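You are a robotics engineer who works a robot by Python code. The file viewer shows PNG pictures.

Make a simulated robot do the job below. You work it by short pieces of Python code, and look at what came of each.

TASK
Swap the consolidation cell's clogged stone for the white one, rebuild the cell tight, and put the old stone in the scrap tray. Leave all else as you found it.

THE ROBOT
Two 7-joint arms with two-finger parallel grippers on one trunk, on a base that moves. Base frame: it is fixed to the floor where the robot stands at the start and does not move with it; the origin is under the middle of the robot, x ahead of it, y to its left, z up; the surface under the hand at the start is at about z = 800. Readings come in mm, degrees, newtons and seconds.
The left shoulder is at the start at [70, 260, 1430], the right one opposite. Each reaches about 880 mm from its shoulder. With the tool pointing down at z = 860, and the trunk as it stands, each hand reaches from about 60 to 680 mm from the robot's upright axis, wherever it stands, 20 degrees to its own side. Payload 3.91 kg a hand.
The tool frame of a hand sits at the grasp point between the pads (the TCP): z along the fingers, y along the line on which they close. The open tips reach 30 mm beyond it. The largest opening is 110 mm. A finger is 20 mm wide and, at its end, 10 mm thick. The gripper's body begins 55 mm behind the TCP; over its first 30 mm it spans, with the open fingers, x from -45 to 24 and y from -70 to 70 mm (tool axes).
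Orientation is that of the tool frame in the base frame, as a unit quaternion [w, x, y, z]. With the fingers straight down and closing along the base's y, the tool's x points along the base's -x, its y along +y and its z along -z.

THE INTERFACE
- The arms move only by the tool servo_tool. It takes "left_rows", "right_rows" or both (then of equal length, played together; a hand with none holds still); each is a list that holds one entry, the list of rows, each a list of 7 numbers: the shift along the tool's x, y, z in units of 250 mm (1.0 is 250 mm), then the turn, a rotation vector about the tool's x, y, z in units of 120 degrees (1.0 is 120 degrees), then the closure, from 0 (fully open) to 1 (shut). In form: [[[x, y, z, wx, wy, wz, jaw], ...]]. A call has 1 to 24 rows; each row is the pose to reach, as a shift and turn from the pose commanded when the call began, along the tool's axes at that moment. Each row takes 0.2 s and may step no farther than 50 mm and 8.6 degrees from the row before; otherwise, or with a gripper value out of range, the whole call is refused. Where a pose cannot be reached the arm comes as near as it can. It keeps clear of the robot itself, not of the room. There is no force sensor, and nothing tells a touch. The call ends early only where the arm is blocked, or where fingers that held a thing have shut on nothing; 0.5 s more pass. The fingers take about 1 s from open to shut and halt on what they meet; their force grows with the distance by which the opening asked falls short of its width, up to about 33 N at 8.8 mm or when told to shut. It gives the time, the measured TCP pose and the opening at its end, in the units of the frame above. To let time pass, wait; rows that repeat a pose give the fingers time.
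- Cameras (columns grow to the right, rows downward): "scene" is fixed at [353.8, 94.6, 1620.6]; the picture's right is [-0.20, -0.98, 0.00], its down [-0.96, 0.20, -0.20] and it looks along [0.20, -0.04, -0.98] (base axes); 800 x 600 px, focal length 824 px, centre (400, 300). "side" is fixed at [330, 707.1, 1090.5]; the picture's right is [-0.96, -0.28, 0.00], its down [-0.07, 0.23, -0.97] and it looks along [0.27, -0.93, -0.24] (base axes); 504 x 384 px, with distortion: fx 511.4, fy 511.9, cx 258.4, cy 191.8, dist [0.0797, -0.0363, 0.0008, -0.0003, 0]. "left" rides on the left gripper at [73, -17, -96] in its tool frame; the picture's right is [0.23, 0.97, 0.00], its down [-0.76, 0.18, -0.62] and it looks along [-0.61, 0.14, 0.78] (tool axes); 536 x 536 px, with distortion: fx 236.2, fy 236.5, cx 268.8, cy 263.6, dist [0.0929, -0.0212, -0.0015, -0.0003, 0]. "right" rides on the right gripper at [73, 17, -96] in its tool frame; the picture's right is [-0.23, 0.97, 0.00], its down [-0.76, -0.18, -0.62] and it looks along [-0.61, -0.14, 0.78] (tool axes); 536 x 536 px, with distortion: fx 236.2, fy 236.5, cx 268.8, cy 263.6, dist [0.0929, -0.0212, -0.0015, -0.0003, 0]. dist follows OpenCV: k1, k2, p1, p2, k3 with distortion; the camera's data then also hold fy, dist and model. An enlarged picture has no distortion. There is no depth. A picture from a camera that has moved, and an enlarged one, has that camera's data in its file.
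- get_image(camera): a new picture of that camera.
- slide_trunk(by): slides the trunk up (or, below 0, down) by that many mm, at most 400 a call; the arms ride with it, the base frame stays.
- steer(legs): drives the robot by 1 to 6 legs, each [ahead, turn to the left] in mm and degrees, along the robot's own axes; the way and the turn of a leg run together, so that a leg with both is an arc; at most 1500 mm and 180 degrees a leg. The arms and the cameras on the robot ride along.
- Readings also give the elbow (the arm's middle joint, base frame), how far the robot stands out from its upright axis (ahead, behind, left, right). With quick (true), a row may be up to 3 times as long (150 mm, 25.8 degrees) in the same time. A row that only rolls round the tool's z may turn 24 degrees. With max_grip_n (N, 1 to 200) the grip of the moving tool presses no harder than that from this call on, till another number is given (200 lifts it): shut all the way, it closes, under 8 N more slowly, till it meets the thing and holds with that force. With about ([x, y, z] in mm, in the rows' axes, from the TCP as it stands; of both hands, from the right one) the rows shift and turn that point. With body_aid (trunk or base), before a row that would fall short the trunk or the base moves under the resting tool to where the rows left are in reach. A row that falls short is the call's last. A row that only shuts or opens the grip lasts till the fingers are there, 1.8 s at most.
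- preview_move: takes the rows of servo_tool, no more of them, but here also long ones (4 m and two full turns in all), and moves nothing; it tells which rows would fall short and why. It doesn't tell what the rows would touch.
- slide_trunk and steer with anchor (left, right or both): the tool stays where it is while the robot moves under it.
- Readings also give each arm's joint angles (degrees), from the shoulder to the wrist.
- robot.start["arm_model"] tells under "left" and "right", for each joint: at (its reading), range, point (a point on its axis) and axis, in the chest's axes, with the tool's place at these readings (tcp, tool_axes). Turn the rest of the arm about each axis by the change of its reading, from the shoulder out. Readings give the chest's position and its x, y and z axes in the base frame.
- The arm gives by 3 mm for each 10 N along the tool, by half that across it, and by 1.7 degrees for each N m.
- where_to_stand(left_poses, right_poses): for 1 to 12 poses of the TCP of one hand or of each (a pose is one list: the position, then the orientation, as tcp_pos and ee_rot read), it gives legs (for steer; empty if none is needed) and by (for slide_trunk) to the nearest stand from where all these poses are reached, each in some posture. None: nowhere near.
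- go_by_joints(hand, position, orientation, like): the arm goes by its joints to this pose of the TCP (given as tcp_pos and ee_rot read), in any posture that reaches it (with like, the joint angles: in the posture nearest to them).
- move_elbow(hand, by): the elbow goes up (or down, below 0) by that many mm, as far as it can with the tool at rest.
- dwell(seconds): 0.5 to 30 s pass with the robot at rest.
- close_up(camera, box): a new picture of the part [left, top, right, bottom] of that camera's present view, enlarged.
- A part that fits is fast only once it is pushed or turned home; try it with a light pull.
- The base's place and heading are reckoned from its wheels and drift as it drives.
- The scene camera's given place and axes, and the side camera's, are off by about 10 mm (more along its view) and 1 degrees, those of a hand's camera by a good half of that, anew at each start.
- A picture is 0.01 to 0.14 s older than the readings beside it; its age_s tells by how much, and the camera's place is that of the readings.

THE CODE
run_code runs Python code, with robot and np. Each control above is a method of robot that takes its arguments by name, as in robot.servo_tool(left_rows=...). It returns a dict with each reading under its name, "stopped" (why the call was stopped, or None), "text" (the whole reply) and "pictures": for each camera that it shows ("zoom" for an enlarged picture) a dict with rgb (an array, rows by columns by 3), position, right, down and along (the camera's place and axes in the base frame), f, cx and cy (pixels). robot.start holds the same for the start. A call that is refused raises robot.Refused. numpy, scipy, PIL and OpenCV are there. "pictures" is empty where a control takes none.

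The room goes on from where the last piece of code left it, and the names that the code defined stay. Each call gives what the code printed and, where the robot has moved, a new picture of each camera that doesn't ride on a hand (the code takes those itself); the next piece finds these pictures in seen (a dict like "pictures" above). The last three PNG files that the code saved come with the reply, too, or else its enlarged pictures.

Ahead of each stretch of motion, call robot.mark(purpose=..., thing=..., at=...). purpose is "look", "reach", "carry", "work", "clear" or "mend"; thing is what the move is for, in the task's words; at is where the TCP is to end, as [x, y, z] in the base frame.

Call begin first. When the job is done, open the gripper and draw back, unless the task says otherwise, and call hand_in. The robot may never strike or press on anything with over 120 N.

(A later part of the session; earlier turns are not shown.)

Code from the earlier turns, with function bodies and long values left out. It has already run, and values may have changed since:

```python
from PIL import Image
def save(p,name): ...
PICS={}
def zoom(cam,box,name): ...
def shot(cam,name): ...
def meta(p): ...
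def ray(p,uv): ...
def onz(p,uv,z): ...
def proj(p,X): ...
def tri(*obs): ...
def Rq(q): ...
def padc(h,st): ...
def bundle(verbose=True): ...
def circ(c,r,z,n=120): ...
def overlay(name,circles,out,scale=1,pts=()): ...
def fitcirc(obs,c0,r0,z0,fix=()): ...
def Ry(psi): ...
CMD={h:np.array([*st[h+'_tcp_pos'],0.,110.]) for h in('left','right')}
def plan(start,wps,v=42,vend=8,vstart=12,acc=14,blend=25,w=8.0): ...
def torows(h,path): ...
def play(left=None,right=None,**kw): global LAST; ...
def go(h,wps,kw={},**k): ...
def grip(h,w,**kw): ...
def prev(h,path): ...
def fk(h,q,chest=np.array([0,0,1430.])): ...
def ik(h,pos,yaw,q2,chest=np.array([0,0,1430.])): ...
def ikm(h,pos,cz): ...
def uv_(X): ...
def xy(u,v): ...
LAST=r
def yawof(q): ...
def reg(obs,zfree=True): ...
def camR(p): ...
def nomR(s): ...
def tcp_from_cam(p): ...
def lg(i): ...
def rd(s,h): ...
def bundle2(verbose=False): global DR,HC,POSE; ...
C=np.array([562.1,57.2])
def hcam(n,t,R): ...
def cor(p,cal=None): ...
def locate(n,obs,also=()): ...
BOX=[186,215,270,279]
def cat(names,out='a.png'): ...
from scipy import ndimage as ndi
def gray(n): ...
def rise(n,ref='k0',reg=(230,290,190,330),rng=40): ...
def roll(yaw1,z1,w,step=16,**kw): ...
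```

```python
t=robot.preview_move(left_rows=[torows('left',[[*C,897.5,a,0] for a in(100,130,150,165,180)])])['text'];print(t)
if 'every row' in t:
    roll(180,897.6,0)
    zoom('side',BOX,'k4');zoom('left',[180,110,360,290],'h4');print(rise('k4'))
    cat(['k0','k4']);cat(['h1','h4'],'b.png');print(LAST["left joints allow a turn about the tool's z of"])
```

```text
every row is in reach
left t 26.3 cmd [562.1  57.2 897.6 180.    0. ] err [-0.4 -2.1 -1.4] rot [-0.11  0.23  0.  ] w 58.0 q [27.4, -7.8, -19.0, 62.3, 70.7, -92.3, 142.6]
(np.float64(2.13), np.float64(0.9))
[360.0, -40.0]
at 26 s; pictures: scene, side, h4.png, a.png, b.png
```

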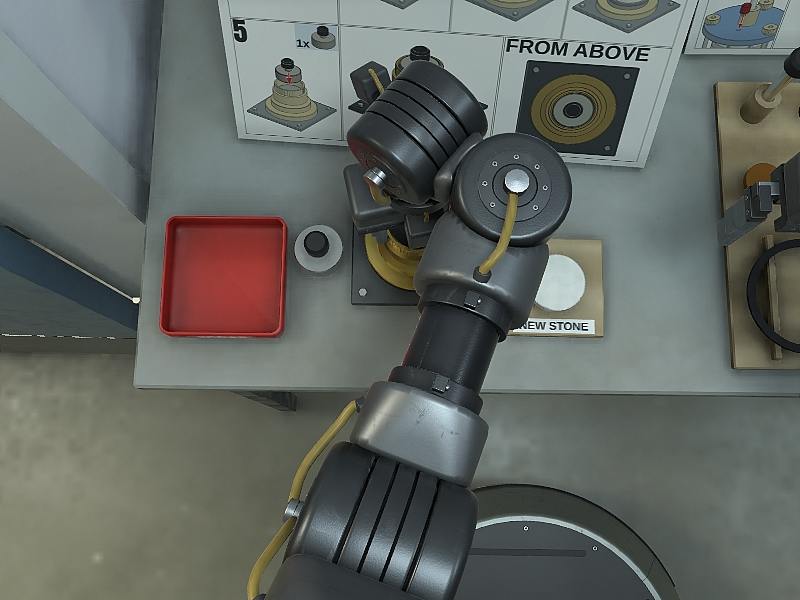

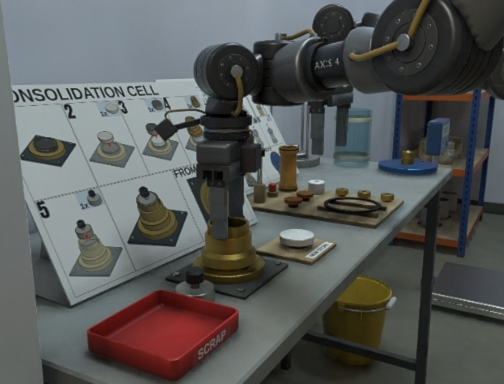

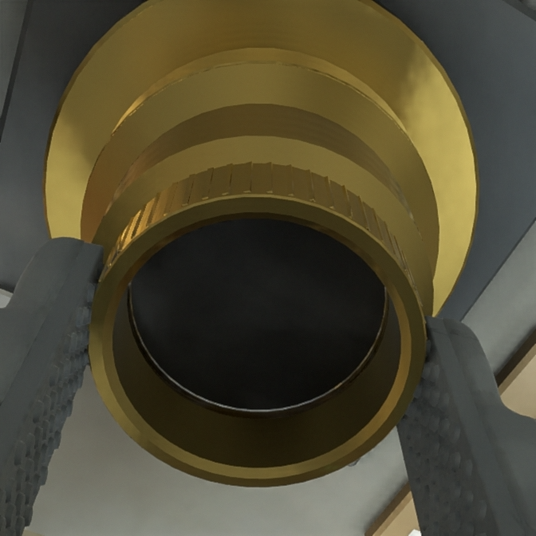

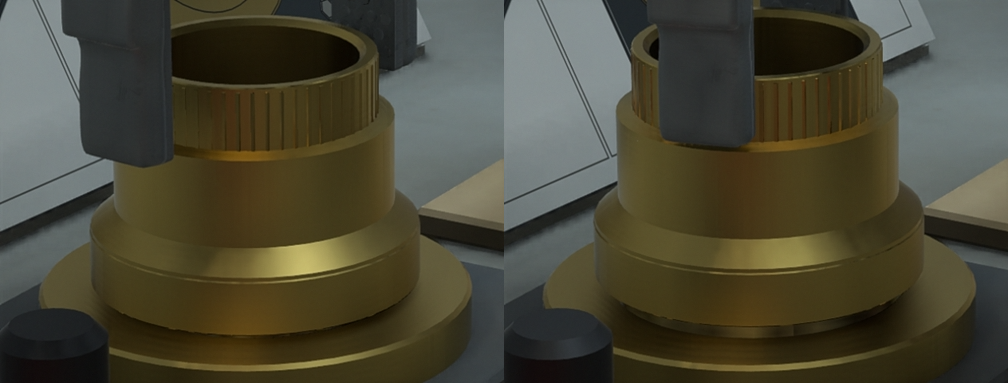

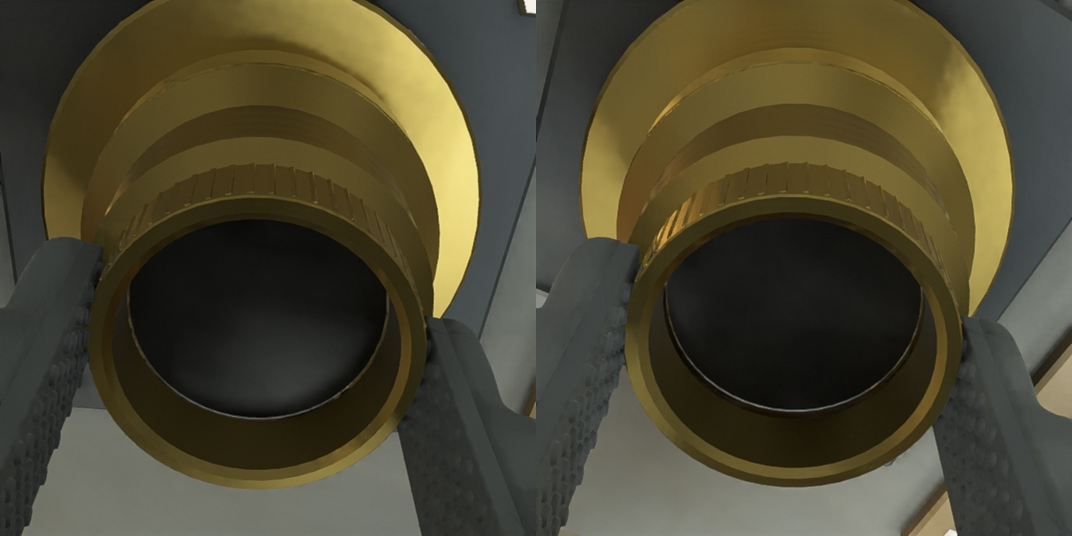

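```python
play(left=[[*C,894.8,180,76]])
play(left=[[*C,894.8,180,76]]) if LAST['left_gripper_width']<72 else None
roll(-180,894.4,76,step=22)
grip('left',0)
zoom('side',BOX,'k5');zoom('left',[180,110,360,290],'h5');print(rise('k5'))
roll(0,899.2,0)
zoom('side',BOX,'k6');zoom('left',[180,110,360,290],'h6');print(rise('k6'))
cat(['k0','k5','k6']);cat(['h5','h6'],'b.png')
```

```text
left t 27.9 cmd [562.1  57.2 894.8 180.   76. ] err [ 0.4 -2.6  0.8] rot [-0.11  0.11 -0.46] w 75.7 q [27.5, -8.0, -18.4, 62.0, 70.2, -91.9, 142.2]
left t 31.9 cmd [ 562.1   57.2  894.4 -180.    76. ] err [ 0.4 -3.7  0. ] rot [ 0.34  0.   -0.57] w 75.7 q [28.6, -1.1, 0.0, 61.7, -69.7, -91.3, -97.4]
left t 33.4 cmd [ 562.1   57.2  894.4 -180.     0. ] err [ 0.7 -3.7  0. ] rot [ 0.34  0.   -0.46] w 57.7 q [28.6, -1.1, 0.1, 61.7, -69.8, -91.3, -97.3]
(np.float64(2.13), np.float64(0.98))
left t 36.4 cmd [562.1  57.2 899.2   0.    0. ] err [ 1.1 -2.8 -3.2] rot [ 0.    0.34 -0.23] w 57.7 q [20.6, -3.5, -12.1, 74.6, 11.4, -95.8, 13.9]
(np.float64(3.15), np.float64(0.18))
at 36 s; pictures: scene, side, h6.png, a.png, b.png
```

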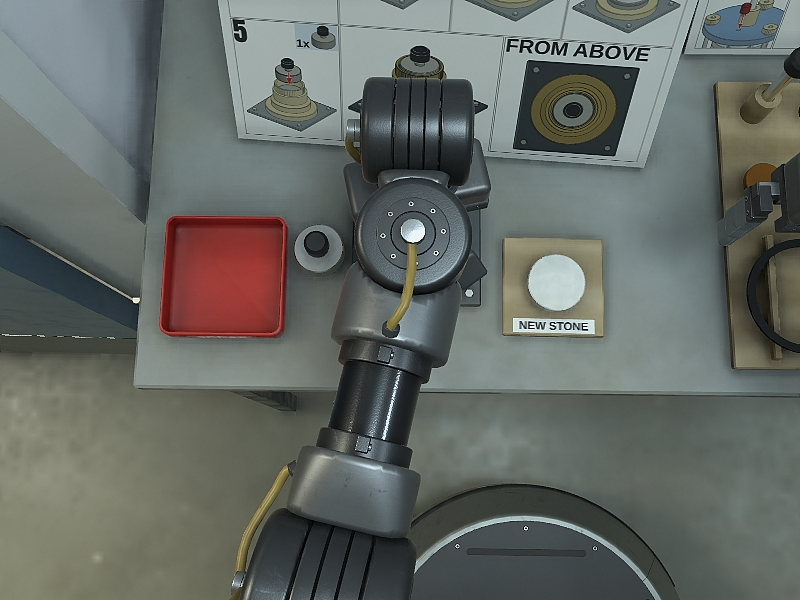

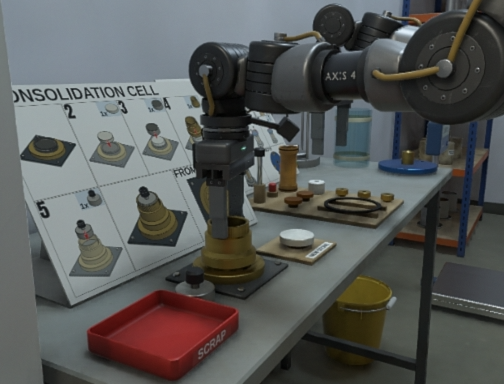

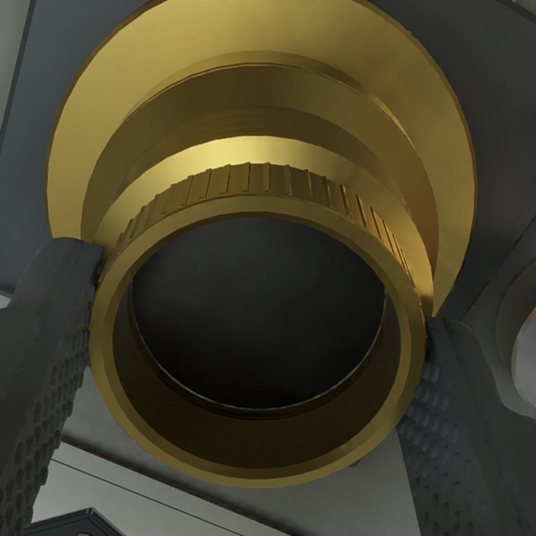

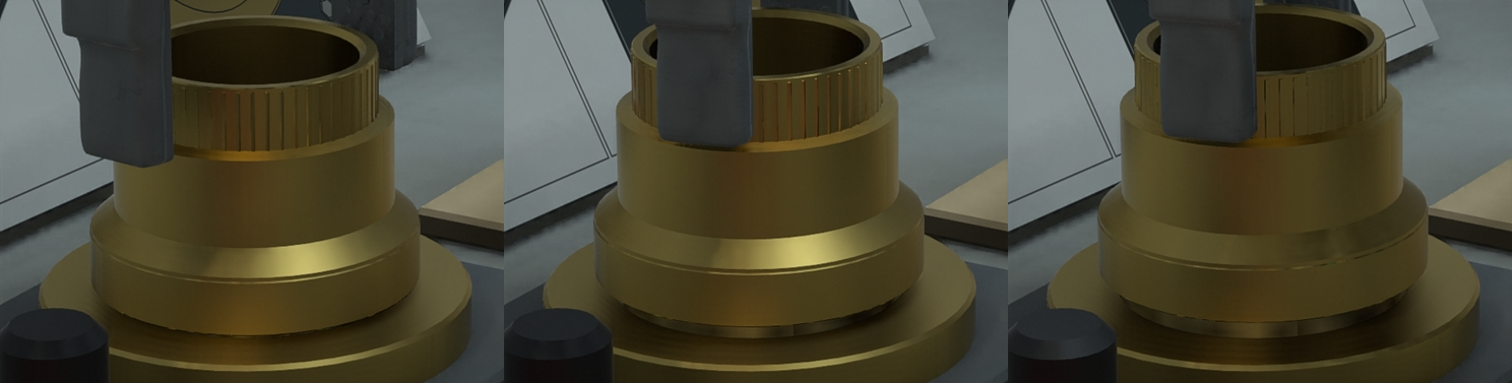

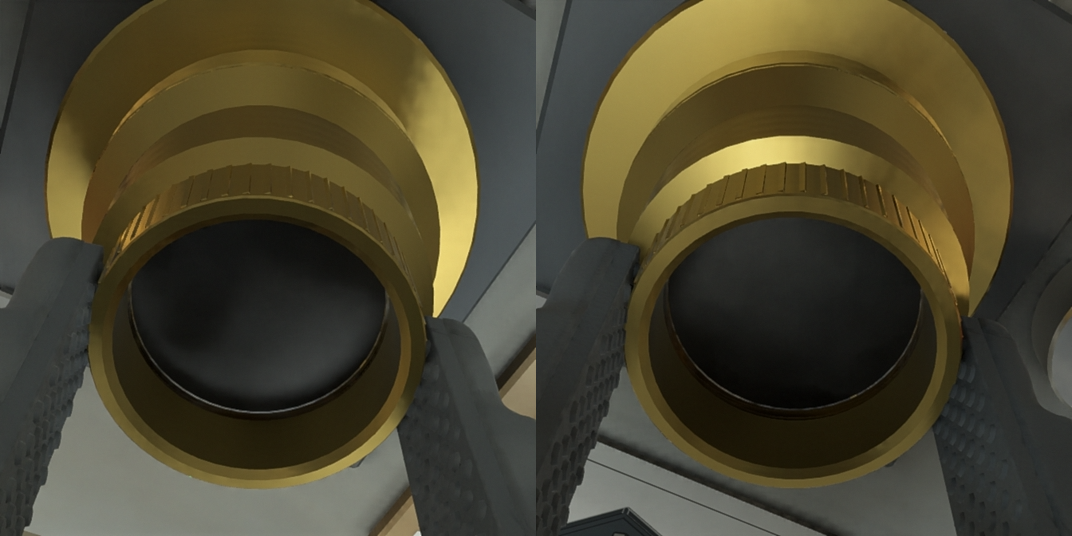

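```python
roll(180,900.2,0)
zoom('side',BOX,'k7');zoom('left',[180,110,360,290],'h7');print(rise('k7'))
cat(['k0','k6','k7']);cat(['h6','h7'],'b.png')
```

```text
left t 39.3 cmd [562.1  57.2 900.2 180.    0. ] err [ 0.7 -3.2 -3. ] rot [0.   0.11 0.  ] w 58.0 q [27.8, -7.7, -19.5, 62.0, 71.6, -92.7, 142.0]
(np.float64(4.16), np.float64(0.9))
at 39 s; pictures: scene, side, h7.png, a.png, b.png
```

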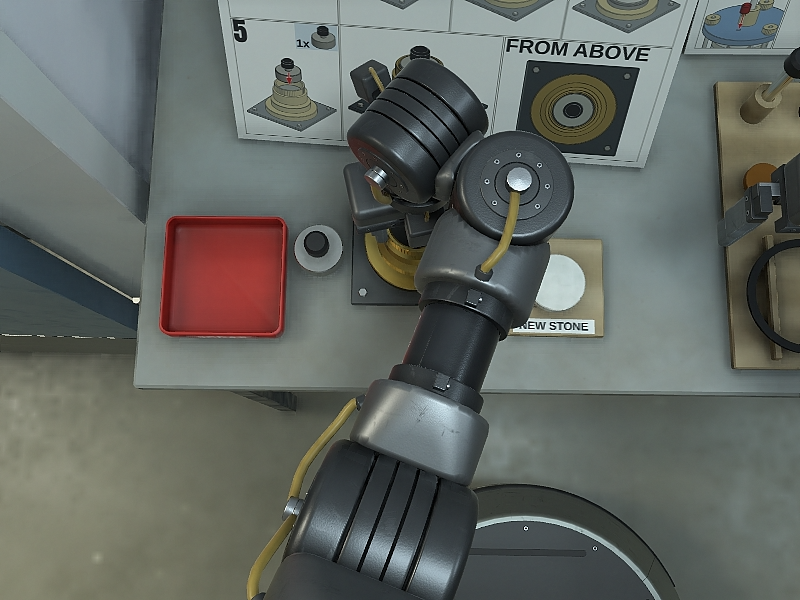

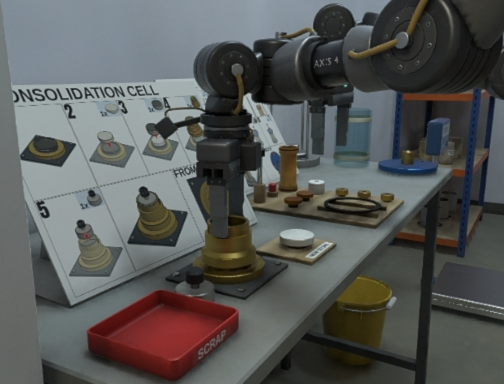

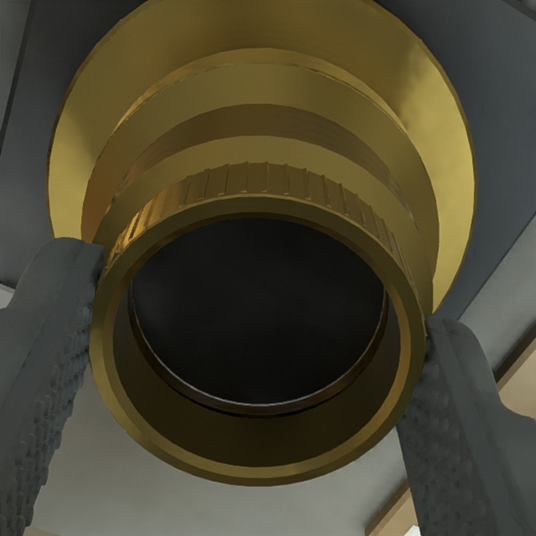

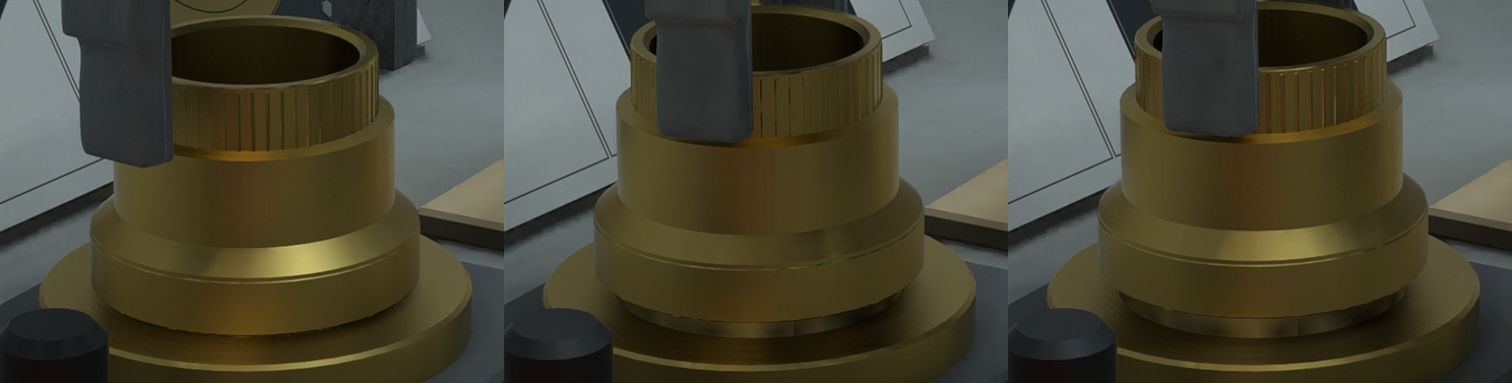

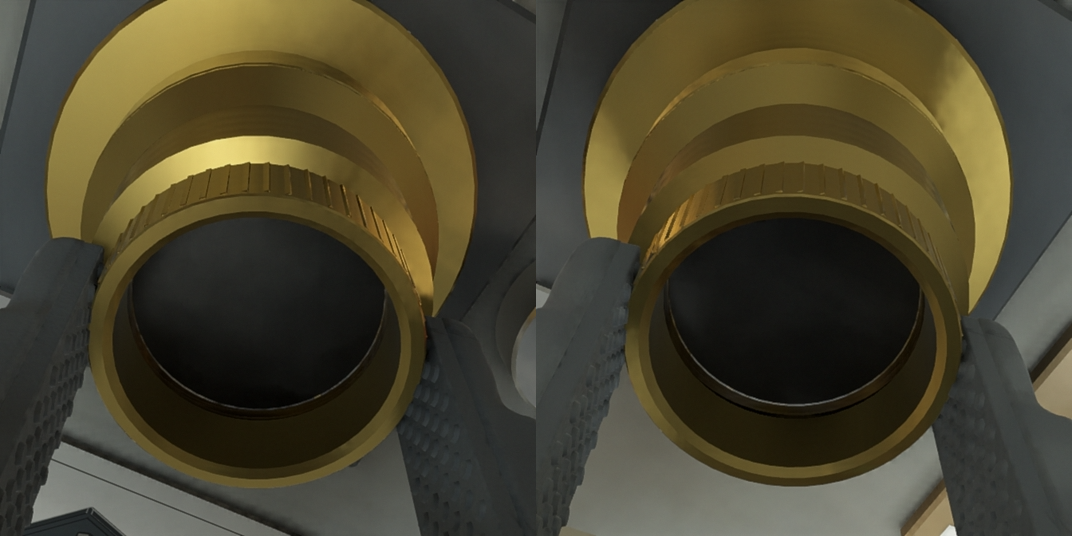

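```python
roll(200,902.7,0,step=10)
zoom('side',BOX,'k8');zoom('left',[180,110,360,290],'h8');print(rise('k8'))
cat(['k7','k8']);cat(['h7','h8'],'b.png')
```

```text
left t 40.3 cmd [562.1  57.2 902.7 200.    0. ] err [ 0.2 -2.3 -3.3] rot [ 0.05  0.36 -0.19] w 57.9 q [28.6, -8.3, -19.2, 60.8, 75.6, -92.4, 157.6]
(np.float64(4.26), np.float64(0.92))
at 40 s; pictures: scene, side, h8.png, a.png, b.png
```

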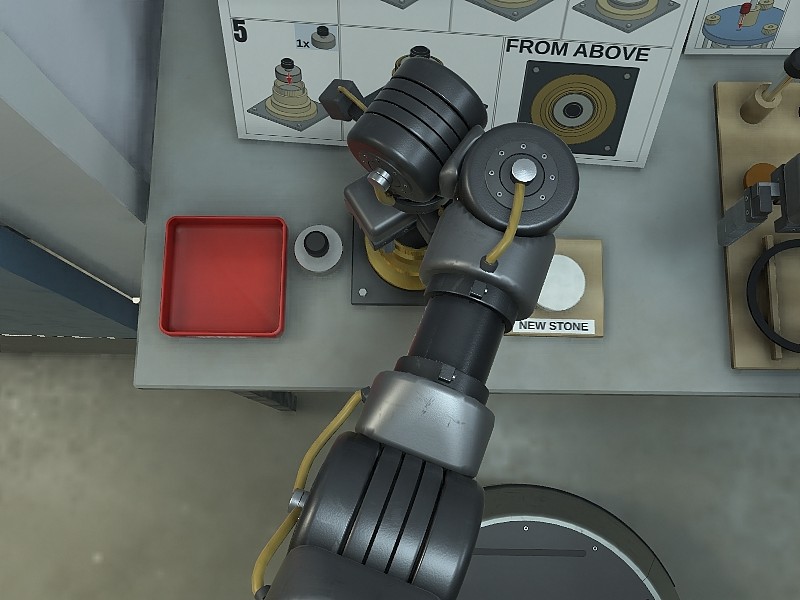

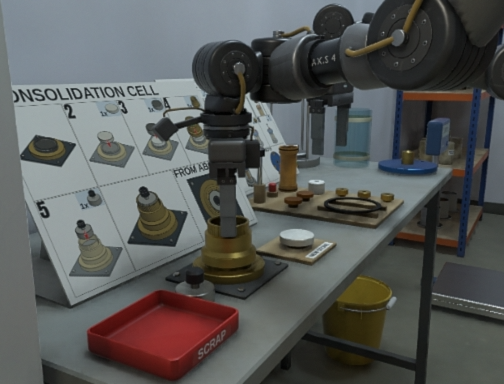

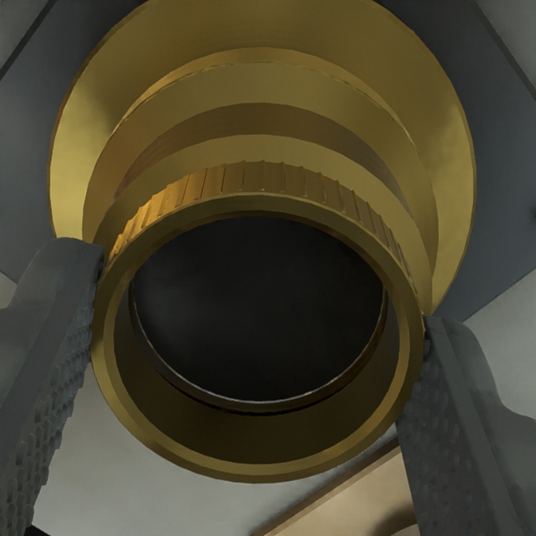

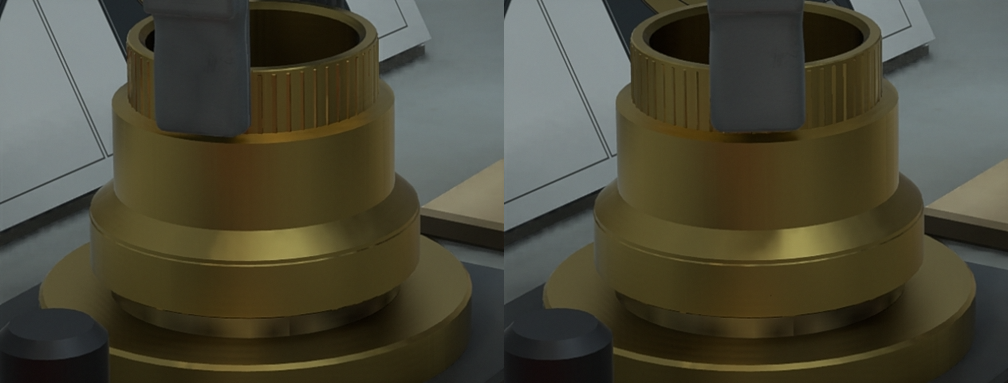

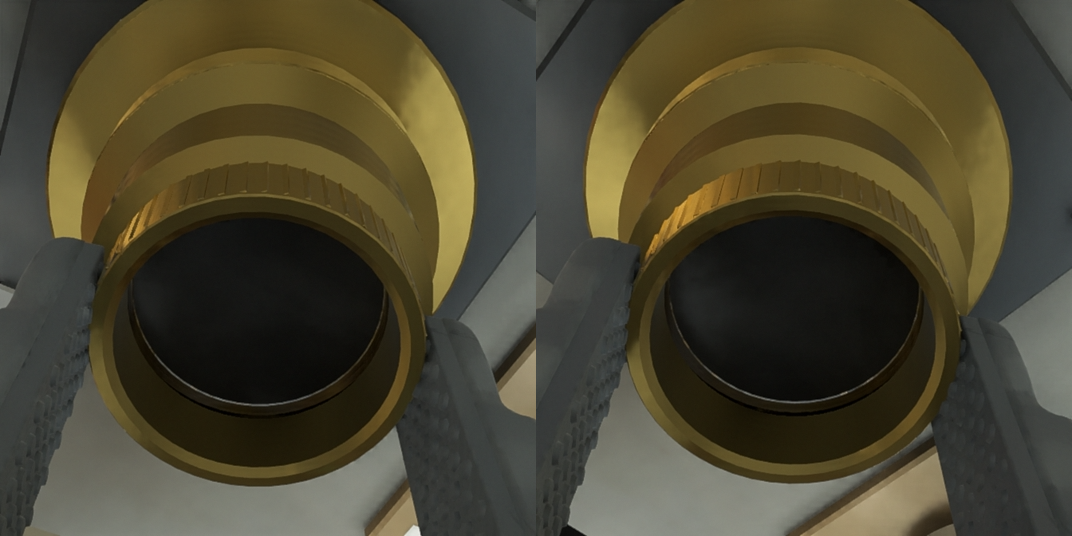

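```python
play(left=[[*C,897,200,76]])
roll(-180,896.3,76,step=22)
grip('left',0)
zoom('side',BOX,'k9');zoom('left',[180,110,360,290],'h9');print(rise('k9'))
roll(-10,901.2,0)
zoom('side',BOX,'k10');zoom('left',[180,110,360,290],'h10');print(rise('k10'))
cat(['k0','k9','k10']);cat(['h9','h10'],'b.png')
```

```text
left t 41.2 cmd [562.1  57.2 897.  200.   76. ] err [ 0.6 -4.2  2.3] rot [-0.23 -0.04 -0.3 ] w 75.7 q [28.4, -8.7, -18.3, 61.1, 75.3, -91.4, 157.5]
left t 45.7 cmd [ 562.1   57.2  896.3 -180.    76. ] err [ 0.7 -2.5  1. ] rot [ 0.23 -0.11 -0.11] w 75.7 q [28.4, -1.6, 1.3, 62.5, -70.0, -92.4, -97.7]
left t 46.9 cmd [ 562.1   57.2  896.3 -180.     0. ] err [ 0.5 -2.8  0.7] rot [ 0.34  0.   -0.11] w 57.6 q [28.5, -1.6, 1.1, 62.3, -69.9, -92.3, -97.7]
(np.float64(4.26), np.float64(0.97))
left t 49.7 cmd [562.1  57.2 901.2 -10.    0. ] err [ 1.1 -2.7 -2.6] rot [0.03 0.34 0.13] w 57.7 q [20.6, -3.5, -11.1, 75.1, 7.0, -96.3, 7.5]
(np.float64(5.23), np.float64(0.58))
at 50 s; pictures: scene, side, h10.png, a.png, b.png
```

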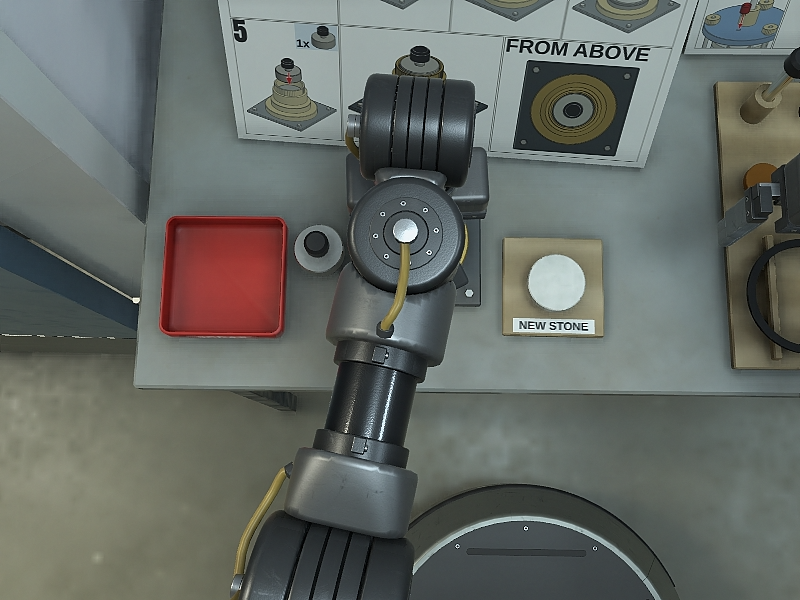

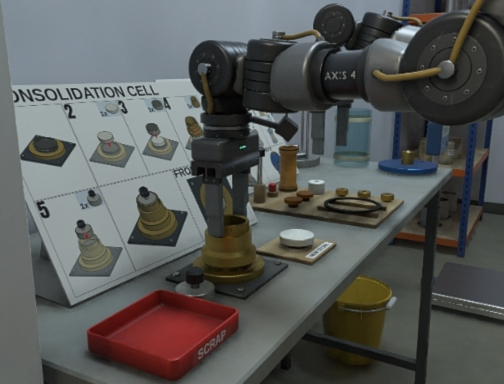

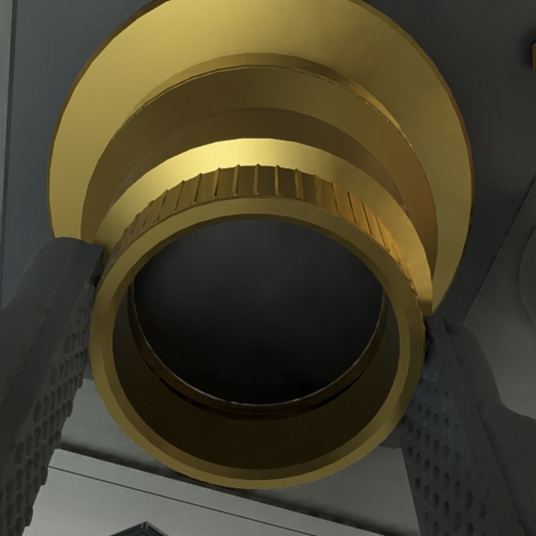

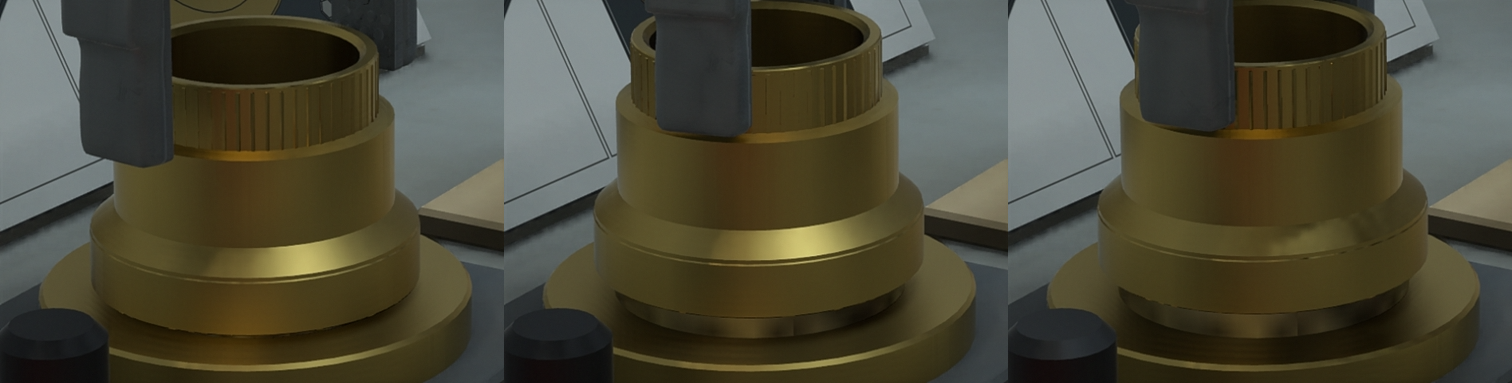

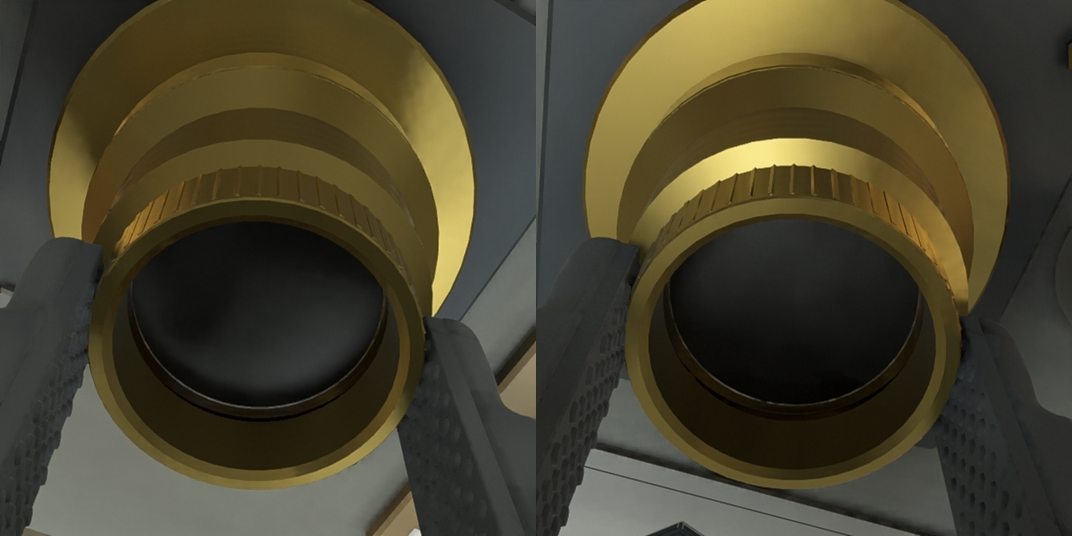

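```python
roll(190,902.6,0)
zoom('side',BOX,'k11');zoom('left',[180,110,360,290],'h11');print(rise('k11',rng=55))
cat(['k0','k10','k11']);cat(['h10','h11'],'b.png')
```

```text
left t 52.9 cmd [562.1  57.2 902.6 190.    0. ] err [ 0.3 -4.9 -0.9] rot [ 0.11  0.01 -0.13] w 57.7 q [28.1, -7.3, -20.8, 62.3, 73.6, -93.7, 150.8]
(np.float64(8.64), np.float64(0.91))
at 53 s; pictures: scene, side, h11.png, a.png, b.png
```

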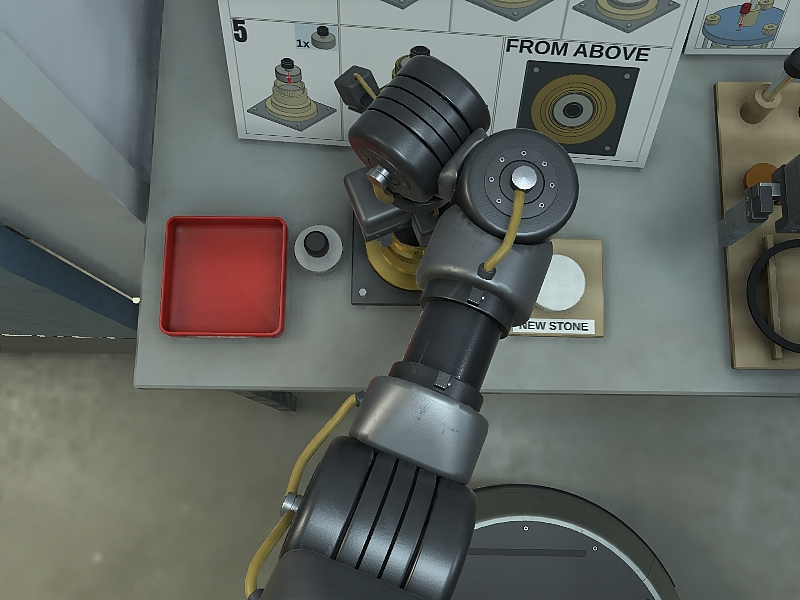

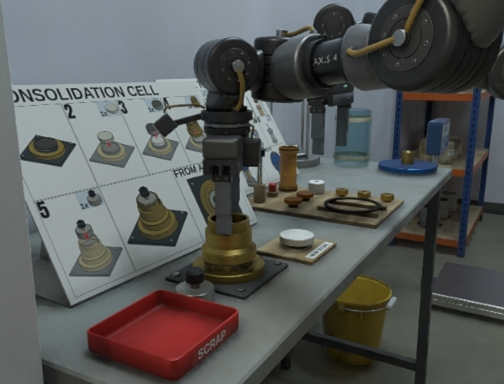

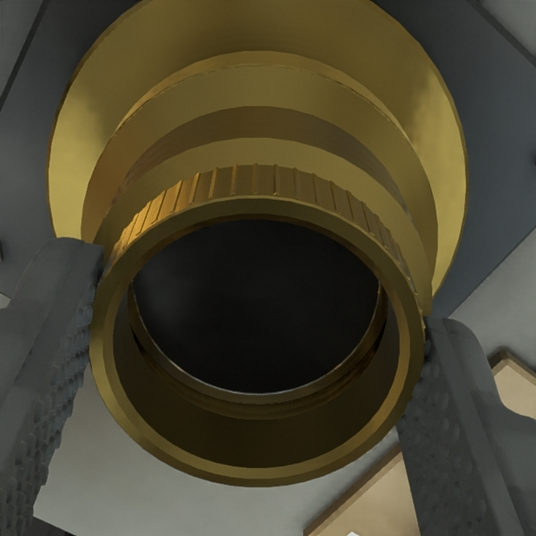

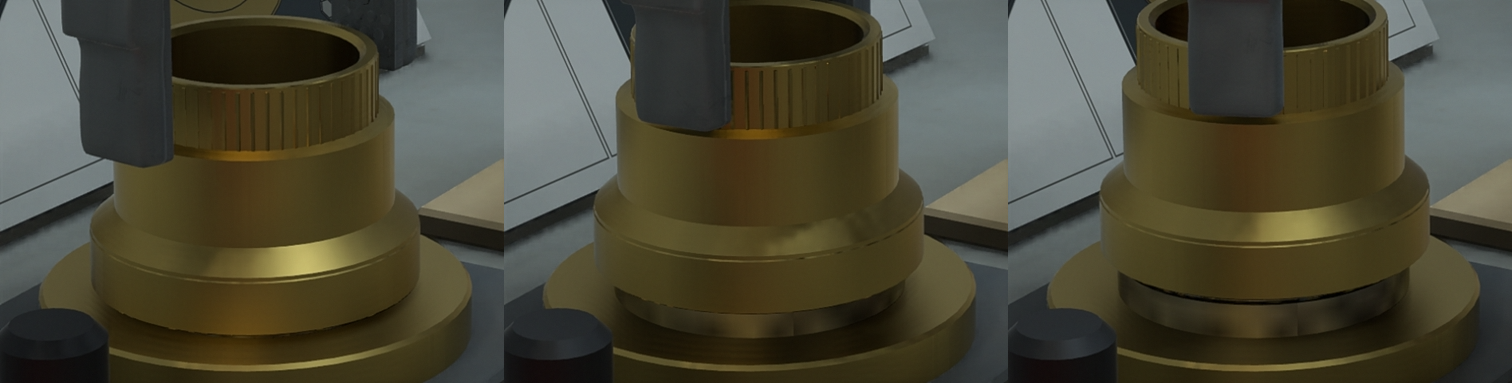

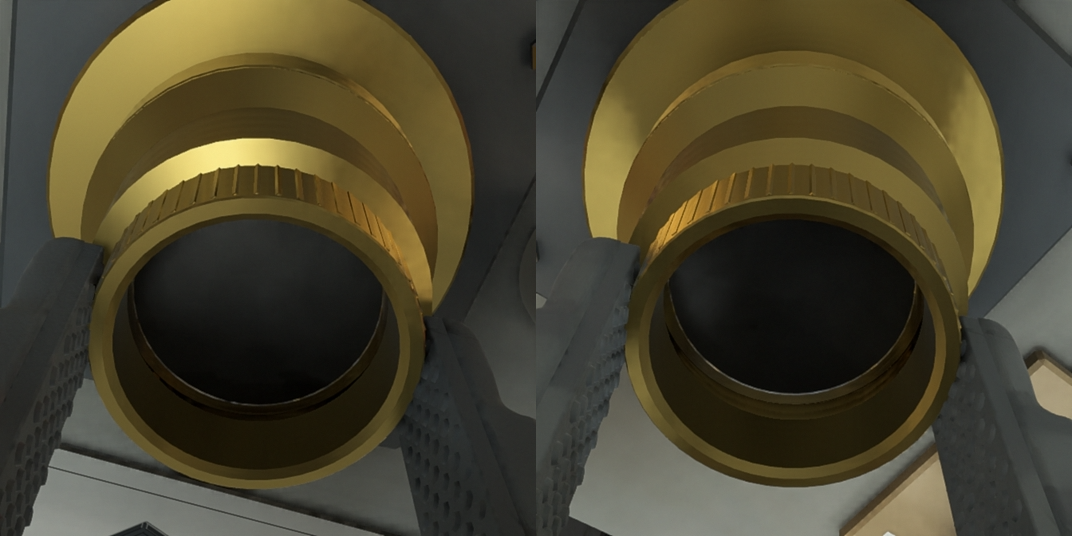

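```python
COL=xy(85,-105);print(COL)
robot.mark(purpose='carry',thing='collar of the cell',at=[*COL,873])
go('left',[[*C,950,190,0]],v=12,vstart=3,acc=4)
zoom('side',[175,195,285,279],'d12');zoom('left',[150,60,390,300],'h12')
prev('left',[[*COL,935,120,0],[*COL,873,78,0]])
prev('left',[[*COL,935,150,0],[*COL,873,130,0],[*C,940,78,0],[*C,870,78,0],[*xy(-15,-105),900,78,0],[*xy(-15,-105),835,78,0],[*C,900,78,0],[*xy(190,-40),890,78,0],[*xy(190,-40),838,78,0],[*C,900,78,0],[489,-66,890,78,0],[489,-66,848,78,0]])
prev('left',[[*COL,935,150,0],[*COL,873,130,0],[*C,940,78,0],[*xy(190,-40),890,40,0],[*C,900,0,0],[489,-66,890,-12,0],[489,-66,848,-12,0]])
```

```text
[477.86194953 162.81226659]
left t 54.5 cmd [562.1  57.2 950.  190.    0. ] err [ 0.9 -2.8 -0.6] rot [ 0.    0.   -0.36] w 57.7 q [30.3, 2.8, -37.9, 73.5, 71.9, -111.1, 164.8]
every row is in reach
left hand would fall short: row 11 (row 11: the arm would meet the robot's body; short by 45.0 mm and 0.0 degrees; another posture of the arm reaches the last pose; with body_aid the robot looks for a place from which the rows are in reach)
left hand would fall short: row 6 (row 6: the arm would meet the robot's body; short by 27.0 mm and 2.0 degrees; another posture of the arm reaches the last pose; with body_aid the robot looks for a place from which the rows are in reach)
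at 54 s; pictures: scene, side, d12.png, h12.png
```

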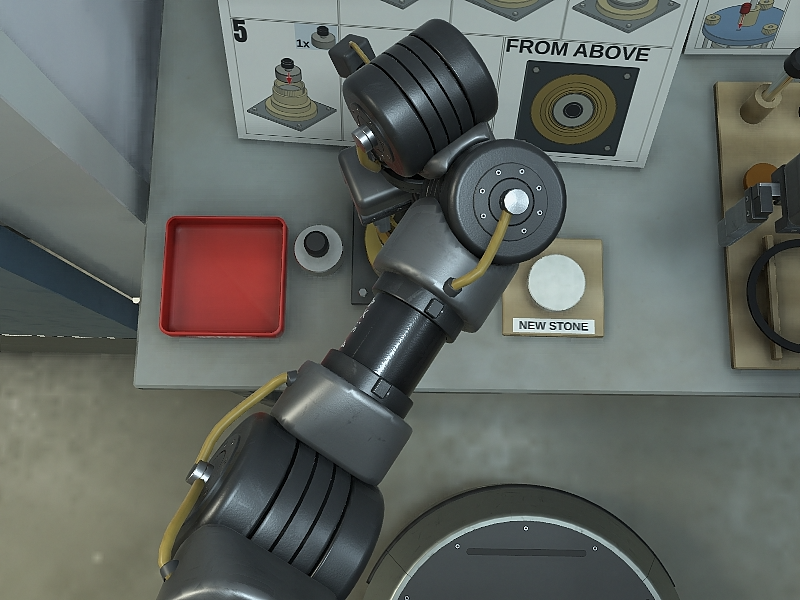

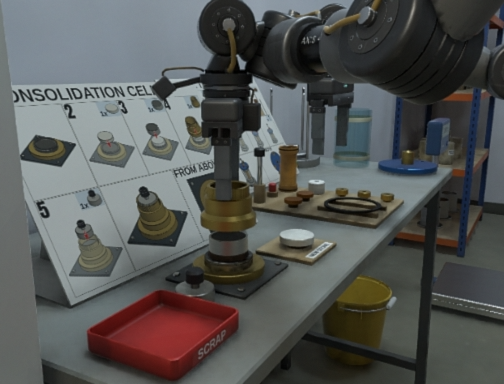

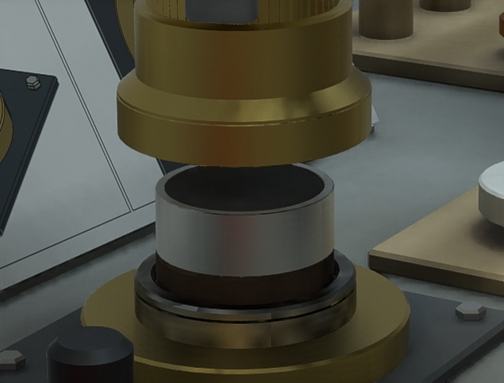

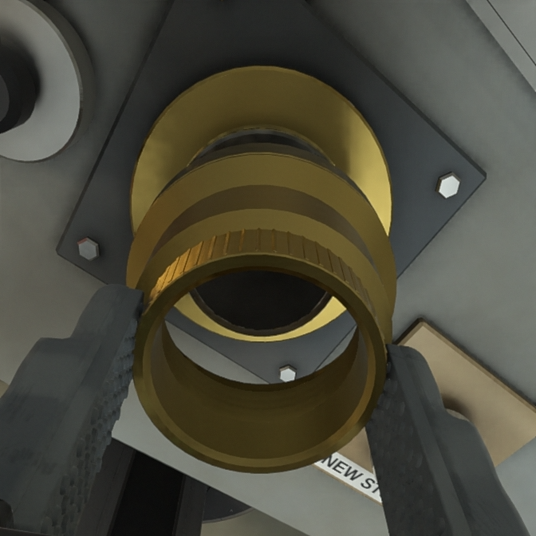

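```python
tt,RR=locate('h12',dict(bNL=(87,248),bFR=(449,186),bNR=(287.5,374.5)))
print('collar bottom',fitcirc([('d12',[(243,167)])],C,39,877,fix=(0,1,2)))
print('ring top',fitcirc([('d12',[(155,187),(333,186),(244,214)])],C,28,861,fix=(1,)))
print('ring bottom',fitcirc([('d12',[(157,247),(333,245),(245,276)])],C,28,840,fix=(1,)))
print('boss top',fitcirc([('d12',[(135,275),(355,273),(245,313)])],C,35,830,fix=(1,)))
go('left',[[*COL,946,130,0],[*COL,895,110,0],[*COL,872.8,110,0]],v=30,vend=3,blend=[35,8])
zoom('side',[210,230,330,322],'d13');zoom('left',[100,20,440,360],'h13')
```

```text
TCP [561.69  56.15 950.01] minus cmd [-0.41 -1.05  0.01] res [ 0.1  0.8  0.1 -0.5 -0.2 -0.3] tilt [ 0.05  0.   -0.  ]
collar bottom (array([562.1 ,  57.2 ,  39.  , 876.47]), array([0.]))
ring top (array([561.97,  57.2 ,  27.73, 857.98]), array([-0., -0.,  0.]))
ring bottom (array([561.91,  57.2 ,  27.58, 838.15]), array([0., 0., 0.]))
boss top (array([561.99,  57.2 ,  34.57, 828.99]), array([0., 0., 0.]))
left t 57.4 cmd [477.9 162.8 872.8 110.    0. ] err [ 1.6 -1.7  0.2] rot [ 0.04  0.25 -0.05] w 57.7 q [7.1, 5.6, -18.0, 90.5, 53.5, -99.5, 87.0]
at 57 s; pictures: scene, side, d13.png, h13.png
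```

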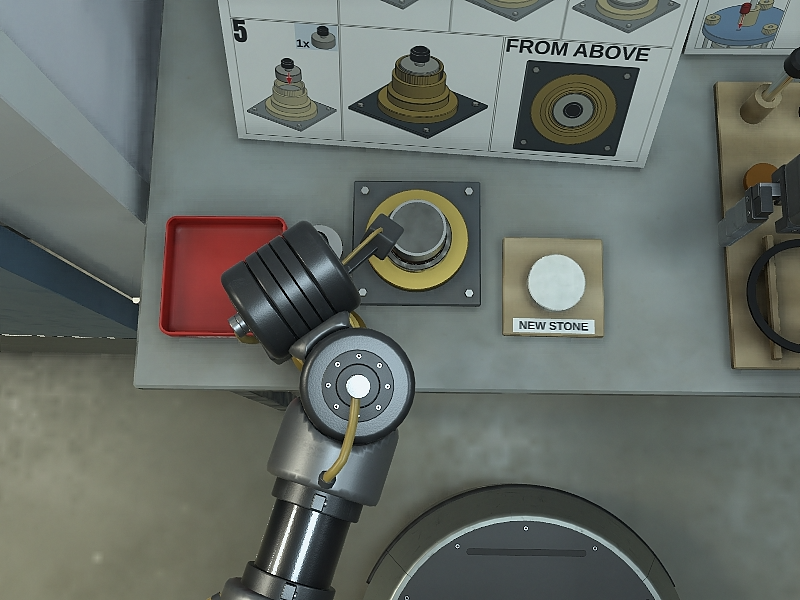

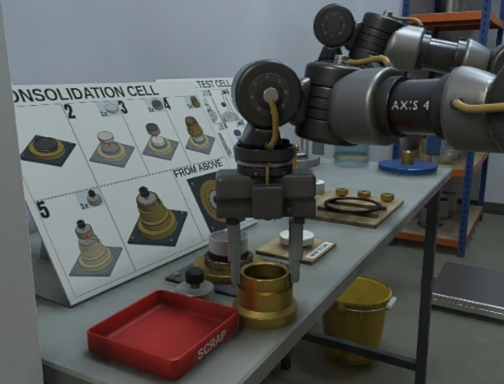

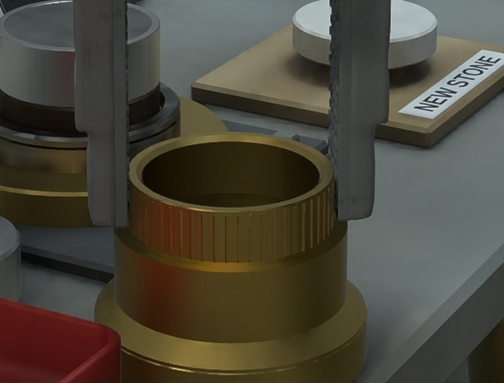

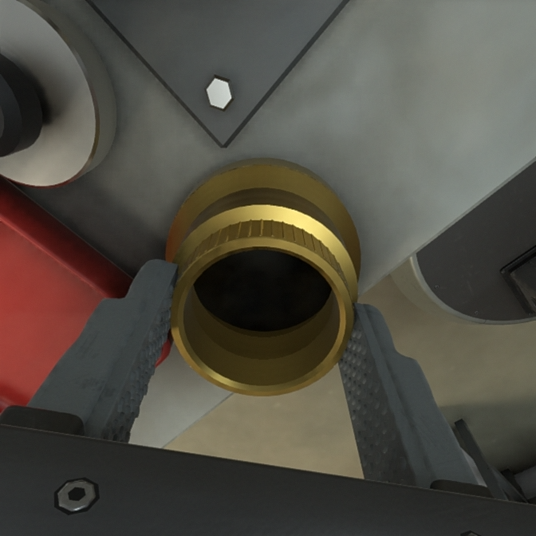

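```python
print('collar top',fitcirc([('d13',[(129,174),(334,171),(232,211),(232,135)])],COL,29.5,857,fix=(1,)))
zoom('side',[165,90,235,160],'b4');zoom('scene',[350,180,483,280],'s13');zoom('side',[220,255,320,335],'d14')
```

```text
collar top (array([477.47, 162.81,  28.93, 855.96]), array([ 0.6,  0.6, -1.4, -1.6]))
at 57 s; pictures: b4.png, s13.png, d14.png
```

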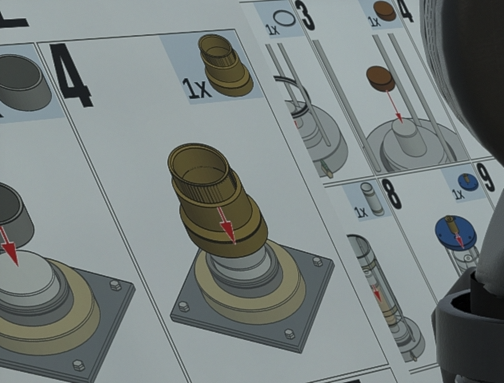

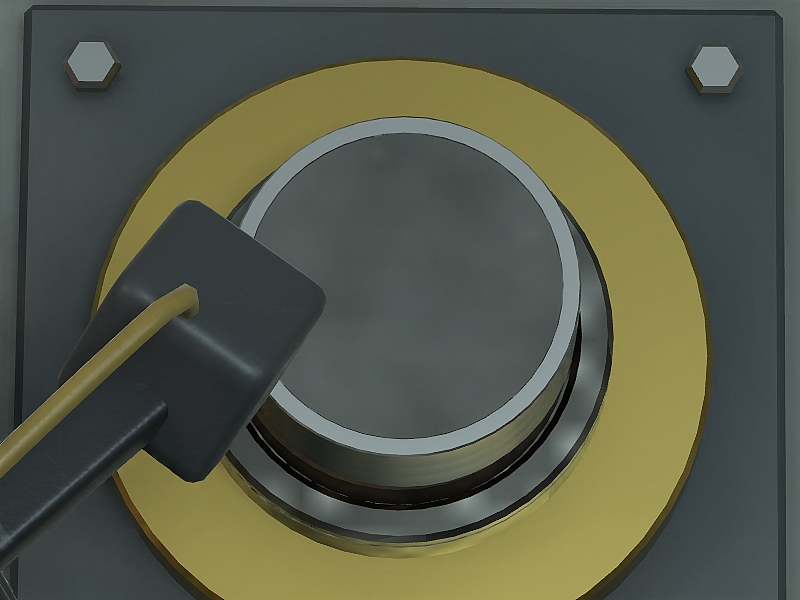

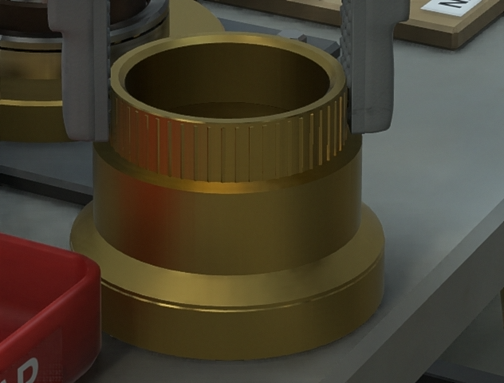

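```python
robot.mark(purpose='clear',thing='collar of the cell',at=[*COL,908])
grip('left',76)
zoom('side',[220,255,320,335],'d15')
robot.mark(purpose='reach',thing='sample ring of the cell',at=[*C,871.5])
go('left',[[*COL,912,110,76],[*C,912,78,76],[*C,871.5,78,76]],v=35,vend=5,blend=20)
zoom('left',[100,20,440,360],'h15');zoom('side',BOX,'k15');cat(['d14','d15','k15'])
```

```text
left t 58.1 cmd [477.9 162.8 872.8 110.   76. ] err [ 1.9 -3.2 -0.4] rot [ 0.04  0.25 -0.05] w 75.9 q [7.2, 5.5, -18.1, 90.4, 53.5, -99.4, 87.1]
left t 60.2 cmd [562.1  57.2 871.5  78.   76. ] err [ 1.5 -4.3  0.1] rot [-0.09 -0.07 -0.34] w 75.9 q [22.4, -6.2, -14.1, 66.5, 35.8, -89.6, 70.1]
at 60 s; pictures: scene, side, h15.png, k15.png, a.png
```

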